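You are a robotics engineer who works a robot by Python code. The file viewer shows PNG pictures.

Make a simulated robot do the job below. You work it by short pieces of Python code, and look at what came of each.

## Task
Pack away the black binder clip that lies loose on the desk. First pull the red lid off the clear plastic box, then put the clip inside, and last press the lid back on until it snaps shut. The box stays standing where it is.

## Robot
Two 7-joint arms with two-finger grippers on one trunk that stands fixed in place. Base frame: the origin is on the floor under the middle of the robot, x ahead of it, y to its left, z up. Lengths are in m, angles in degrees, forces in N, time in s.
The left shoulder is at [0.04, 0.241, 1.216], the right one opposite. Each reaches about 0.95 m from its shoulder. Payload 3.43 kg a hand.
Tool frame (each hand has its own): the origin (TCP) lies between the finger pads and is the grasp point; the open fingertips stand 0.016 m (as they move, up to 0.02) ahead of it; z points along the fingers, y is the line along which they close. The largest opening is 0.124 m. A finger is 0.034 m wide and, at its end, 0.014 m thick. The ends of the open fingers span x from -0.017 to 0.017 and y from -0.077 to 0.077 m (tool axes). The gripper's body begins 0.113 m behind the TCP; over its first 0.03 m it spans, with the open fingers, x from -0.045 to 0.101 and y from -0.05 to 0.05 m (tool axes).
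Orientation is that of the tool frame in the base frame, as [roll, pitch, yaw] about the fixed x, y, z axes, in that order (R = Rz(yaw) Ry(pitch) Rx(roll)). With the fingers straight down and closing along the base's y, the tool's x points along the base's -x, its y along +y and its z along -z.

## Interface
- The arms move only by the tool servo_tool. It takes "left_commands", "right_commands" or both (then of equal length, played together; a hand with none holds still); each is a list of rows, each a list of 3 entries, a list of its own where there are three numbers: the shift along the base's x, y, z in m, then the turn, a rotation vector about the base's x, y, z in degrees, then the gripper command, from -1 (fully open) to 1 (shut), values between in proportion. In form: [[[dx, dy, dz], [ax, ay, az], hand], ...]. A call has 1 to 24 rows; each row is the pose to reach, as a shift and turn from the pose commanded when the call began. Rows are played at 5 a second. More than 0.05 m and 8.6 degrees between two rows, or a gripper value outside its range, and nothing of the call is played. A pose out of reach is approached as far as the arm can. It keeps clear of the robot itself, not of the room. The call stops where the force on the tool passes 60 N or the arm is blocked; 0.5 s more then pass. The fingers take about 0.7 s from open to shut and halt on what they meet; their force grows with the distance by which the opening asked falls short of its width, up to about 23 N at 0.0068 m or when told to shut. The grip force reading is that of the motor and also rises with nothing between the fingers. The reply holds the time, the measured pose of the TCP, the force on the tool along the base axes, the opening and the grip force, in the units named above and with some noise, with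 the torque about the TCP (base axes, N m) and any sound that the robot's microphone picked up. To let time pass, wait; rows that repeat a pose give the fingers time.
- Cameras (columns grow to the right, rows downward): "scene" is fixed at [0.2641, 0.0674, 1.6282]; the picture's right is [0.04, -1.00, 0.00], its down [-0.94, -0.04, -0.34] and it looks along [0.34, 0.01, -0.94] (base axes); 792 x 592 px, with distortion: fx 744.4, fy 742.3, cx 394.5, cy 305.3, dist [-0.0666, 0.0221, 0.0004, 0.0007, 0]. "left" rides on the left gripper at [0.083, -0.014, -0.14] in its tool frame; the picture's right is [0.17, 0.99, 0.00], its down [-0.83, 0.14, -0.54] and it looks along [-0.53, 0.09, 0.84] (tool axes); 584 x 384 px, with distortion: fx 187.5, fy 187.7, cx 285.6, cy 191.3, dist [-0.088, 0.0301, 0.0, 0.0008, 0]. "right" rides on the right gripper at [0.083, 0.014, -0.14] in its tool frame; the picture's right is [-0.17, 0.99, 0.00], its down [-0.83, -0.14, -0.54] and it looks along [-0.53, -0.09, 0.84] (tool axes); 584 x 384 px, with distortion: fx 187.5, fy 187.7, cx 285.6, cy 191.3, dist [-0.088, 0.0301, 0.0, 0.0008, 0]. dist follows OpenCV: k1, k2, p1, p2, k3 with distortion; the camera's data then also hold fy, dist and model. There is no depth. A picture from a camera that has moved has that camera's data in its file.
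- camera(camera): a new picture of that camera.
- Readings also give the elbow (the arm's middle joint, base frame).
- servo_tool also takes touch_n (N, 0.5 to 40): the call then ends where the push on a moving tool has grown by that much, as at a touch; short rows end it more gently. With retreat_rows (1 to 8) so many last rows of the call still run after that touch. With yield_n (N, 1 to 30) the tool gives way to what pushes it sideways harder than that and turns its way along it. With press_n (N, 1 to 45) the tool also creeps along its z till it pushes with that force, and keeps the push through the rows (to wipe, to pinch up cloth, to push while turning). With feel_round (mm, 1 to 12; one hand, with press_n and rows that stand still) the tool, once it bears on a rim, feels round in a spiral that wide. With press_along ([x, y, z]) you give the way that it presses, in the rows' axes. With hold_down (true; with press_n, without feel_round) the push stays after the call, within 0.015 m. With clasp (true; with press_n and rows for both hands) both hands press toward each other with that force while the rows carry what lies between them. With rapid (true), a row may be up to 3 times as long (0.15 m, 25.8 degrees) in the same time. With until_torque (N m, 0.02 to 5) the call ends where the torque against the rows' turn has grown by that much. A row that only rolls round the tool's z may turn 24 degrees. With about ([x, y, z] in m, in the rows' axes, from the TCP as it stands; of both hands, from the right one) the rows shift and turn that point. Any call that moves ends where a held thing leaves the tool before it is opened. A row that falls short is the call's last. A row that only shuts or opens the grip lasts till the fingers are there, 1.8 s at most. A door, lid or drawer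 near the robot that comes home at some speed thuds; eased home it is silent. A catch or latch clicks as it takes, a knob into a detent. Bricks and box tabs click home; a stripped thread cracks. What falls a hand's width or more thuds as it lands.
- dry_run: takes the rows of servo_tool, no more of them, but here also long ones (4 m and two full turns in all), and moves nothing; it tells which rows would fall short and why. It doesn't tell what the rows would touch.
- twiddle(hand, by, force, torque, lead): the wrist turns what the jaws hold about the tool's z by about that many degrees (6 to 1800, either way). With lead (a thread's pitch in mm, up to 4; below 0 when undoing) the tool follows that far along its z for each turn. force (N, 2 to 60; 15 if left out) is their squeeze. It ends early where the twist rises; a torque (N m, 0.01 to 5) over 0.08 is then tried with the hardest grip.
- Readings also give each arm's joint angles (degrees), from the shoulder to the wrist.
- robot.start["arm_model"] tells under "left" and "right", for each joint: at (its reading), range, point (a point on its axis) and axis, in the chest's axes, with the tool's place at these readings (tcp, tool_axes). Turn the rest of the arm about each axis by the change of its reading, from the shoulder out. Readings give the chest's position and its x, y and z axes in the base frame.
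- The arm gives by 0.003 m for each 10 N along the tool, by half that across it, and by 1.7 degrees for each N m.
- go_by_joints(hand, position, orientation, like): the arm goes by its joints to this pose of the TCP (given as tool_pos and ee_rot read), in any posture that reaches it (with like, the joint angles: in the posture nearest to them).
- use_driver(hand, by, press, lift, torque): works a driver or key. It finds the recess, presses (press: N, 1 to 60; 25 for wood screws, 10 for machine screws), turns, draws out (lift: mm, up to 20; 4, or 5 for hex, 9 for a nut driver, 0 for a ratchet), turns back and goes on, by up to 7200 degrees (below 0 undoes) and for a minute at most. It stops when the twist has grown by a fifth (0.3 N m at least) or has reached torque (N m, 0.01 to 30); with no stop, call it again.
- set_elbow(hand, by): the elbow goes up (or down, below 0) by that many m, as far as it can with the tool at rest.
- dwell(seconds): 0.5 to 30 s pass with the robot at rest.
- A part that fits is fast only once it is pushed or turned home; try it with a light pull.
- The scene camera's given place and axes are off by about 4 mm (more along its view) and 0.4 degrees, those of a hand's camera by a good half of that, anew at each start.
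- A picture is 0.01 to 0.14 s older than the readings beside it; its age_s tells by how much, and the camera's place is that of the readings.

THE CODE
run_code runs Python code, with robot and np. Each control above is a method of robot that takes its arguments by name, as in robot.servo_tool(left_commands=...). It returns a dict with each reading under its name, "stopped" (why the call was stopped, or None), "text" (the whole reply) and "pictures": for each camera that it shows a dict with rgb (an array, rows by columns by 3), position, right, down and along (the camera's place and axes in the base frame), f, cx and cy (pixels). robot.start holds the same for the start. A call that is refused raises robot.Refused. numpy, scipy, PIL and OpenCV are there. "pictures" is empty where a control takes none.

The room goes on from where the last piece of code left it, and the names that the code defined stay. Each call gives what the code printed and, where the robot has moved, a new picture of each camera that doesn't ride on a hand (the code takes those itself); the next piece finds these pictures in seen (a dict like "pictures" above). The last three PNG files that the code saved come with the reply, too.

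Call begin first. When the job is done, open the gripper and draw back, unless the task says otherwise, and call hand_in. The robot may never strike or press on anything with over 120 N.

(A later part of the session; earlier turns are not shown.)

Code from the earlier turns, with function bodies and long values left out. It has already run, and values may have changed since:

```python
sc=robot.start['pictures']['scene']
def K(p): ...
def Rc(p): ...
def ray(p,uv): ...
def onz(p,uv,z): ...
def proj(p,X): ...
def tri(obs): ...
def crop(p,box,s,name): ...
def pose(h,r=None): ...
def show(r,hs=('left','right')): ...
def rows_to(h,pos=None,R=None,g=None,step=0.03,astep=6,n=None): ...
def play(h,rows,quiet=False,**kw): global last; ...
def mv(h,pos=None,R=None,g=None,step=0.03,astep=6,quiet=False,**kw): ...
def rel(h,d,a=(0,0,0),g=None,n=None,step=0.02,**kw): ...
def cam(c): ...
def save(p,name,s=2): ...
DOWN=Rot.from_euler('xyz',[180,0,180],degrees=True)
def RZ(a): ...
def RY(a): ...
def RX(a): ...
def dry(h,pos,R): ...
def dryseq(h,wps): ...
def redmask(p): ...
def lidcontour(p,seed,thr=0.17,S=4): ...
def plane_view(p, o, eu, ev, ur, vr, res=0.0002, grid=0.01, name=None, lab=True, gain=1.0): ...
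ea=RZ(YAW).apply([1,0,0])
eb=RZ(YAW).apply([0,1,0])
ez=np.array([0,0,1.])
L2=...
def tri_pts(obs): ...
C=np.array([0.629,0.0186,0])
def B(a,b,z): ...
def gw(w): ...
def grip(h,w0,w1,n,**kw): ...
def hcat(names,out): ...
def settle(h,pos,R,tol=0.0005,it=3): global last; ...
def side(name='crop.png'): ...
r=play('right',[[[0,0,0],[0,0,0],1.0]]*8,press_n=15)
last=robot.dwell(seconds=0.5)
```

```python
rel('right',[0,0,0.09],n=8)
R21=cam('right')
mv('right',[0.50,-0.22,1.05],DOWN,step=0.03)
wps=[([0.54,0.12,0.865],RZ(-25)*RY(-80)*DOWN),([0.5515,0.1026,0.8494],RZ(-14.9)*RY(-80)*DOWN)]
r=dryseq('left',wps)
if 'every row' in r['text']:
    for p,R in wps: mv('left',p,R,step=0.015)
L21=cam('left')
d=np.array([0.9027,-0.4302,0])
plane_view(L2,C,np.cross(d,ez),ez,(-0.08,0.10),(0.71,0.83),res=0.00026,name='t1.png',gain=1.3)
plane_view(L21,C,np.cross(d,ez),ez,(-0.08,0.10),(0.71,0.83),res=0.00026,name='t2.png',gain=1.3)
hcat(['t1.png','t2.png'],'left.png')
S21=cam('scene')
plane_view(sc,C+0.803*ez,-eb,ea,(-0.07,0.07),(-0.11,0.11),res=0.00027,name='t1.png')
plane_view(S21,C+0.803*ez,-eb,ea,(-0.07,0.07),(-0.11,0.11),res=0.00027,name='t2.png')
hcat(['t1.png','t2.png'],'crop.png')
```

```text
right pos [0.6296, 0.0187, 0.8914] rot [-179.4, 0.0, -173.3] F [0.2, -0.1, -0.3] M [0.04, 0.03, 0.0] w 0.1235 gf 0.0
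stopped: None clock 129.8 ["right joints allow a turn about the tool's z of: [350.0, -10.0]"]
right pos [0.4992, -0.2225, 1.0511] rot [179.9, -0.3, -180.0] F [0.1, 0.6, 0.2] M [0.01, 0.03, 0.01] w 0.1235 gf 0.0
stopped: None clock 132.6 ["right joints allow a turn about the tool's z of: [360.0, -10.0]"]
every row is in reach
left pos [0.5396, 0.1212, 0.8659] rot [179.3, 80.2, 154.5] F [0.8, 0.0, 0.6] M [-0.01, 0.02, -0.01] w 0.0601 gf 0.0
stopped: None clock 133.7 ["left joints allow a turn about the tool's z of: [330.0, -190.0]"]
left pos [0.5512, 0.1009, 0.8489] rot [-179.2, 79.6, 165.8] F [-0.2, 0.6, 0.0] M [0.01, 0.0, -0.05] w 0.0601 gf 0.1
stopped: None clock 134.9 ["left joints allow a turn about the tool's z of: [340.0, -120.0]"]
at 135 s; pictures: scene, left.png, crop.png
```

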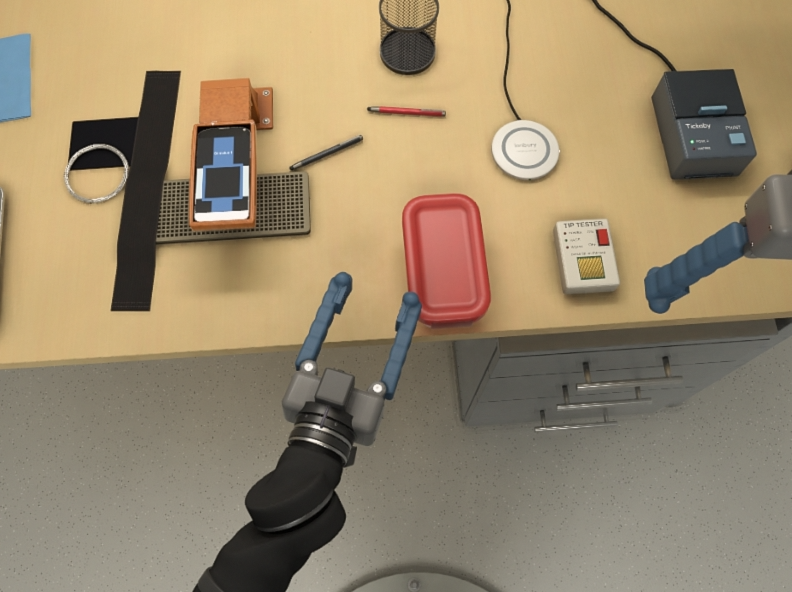

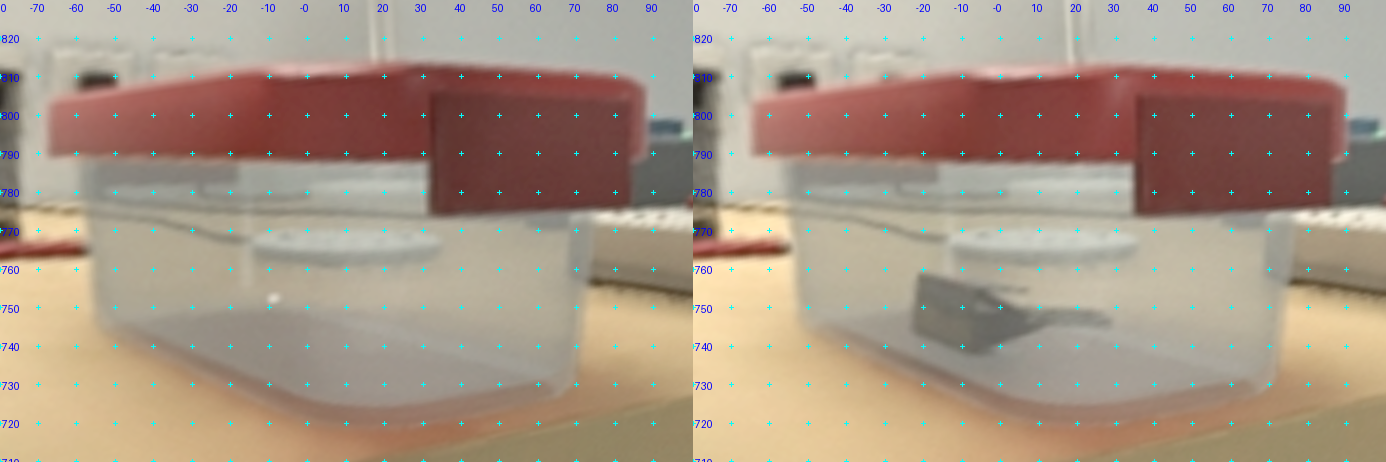

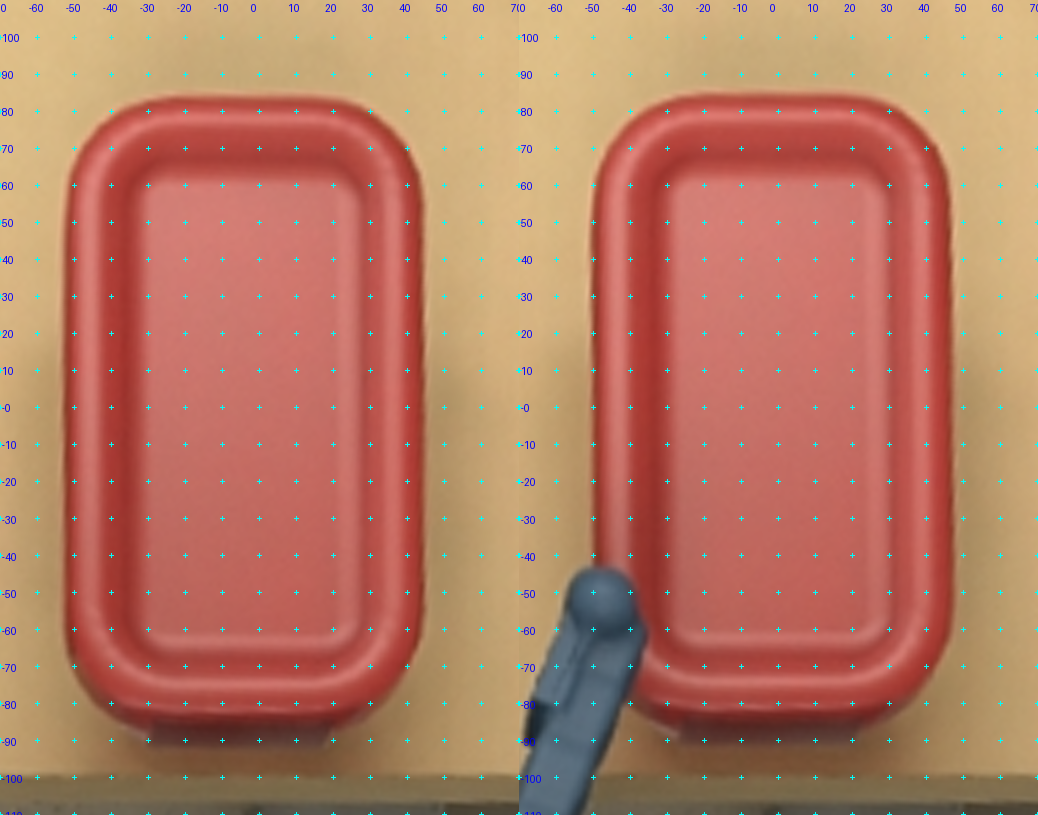

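```python
wps=[([0.52,0.14,0.88],RZ(-25)*RY(-60)*DOWN),([0.46,0.22,0.95],RZ(-20)*RY(-25)*DOWN)]
r=dryseq('left',wps)
if 'every row' in r['text']:
    for p,R in wps: mv('left',p,R,step=0.025)
    play('left',[[[0,0,0],[0,0,0],-1.0]]*3)
last=robot.dwell(seconds=2);show(last)
```

```text
every row is in reach
left pos [0.5212, 0.1405, 0.8807] rot [-180.0, 60.3, 155.0] F [-0.5, 0.1, 0.2] M [-0.03, 0.01, 0.01] w 0.0601 gf 0.0
stopped: None clock 136.3 ["left joints allow a turn about the tool's z of: [310.0, -140.0]"]
left pos [0.459, 0.2198, 0.9498] rot [179.8, 25.0, 160.0] F [-0.6, 0.2, 0.1] M [-0.02, 0.02, 0.02] w 0.0601 gf 0.1
stopped: None clock 138.1 ["left joints allow a turn about the tool's z of: [260.0, -90.0]"]
left pos [0.459, 0.2199, 0.9499] rot [179.8, 24.8, 160.0] F [0.2, 0.7, -1.0] M [-0.03, 0.0, 0.01] w 0.1234 gf 0.0
stopped: None clock 139.6 ["left joints allow a turn about the tool's z of: [260.0, -90.0]"]
left pos [0.459, 0.2199, 0.9499] rot [179.8, 24.8, 160.0] F [0.3, -0.7, -0.3] M [-0.01, 0.03, 0.01] w 0.1234 gf 0.0
right pos [0.4992, -0.2222, 1.0511] rot [179.8, -0.3, -180.0] F [1.0, 0.0, 0.6] M [0.02, 0.05, -0.01] w 0.1235 gf 0.1
stopped: None clock 141.6 []
at 142 s; pictures: scene
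```

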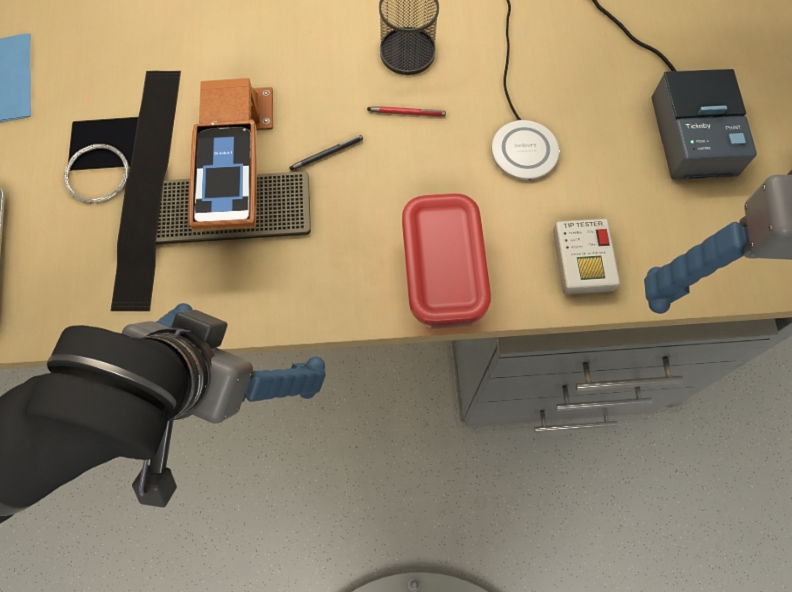

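Request:
hand_in()

```text
Handed in.
```

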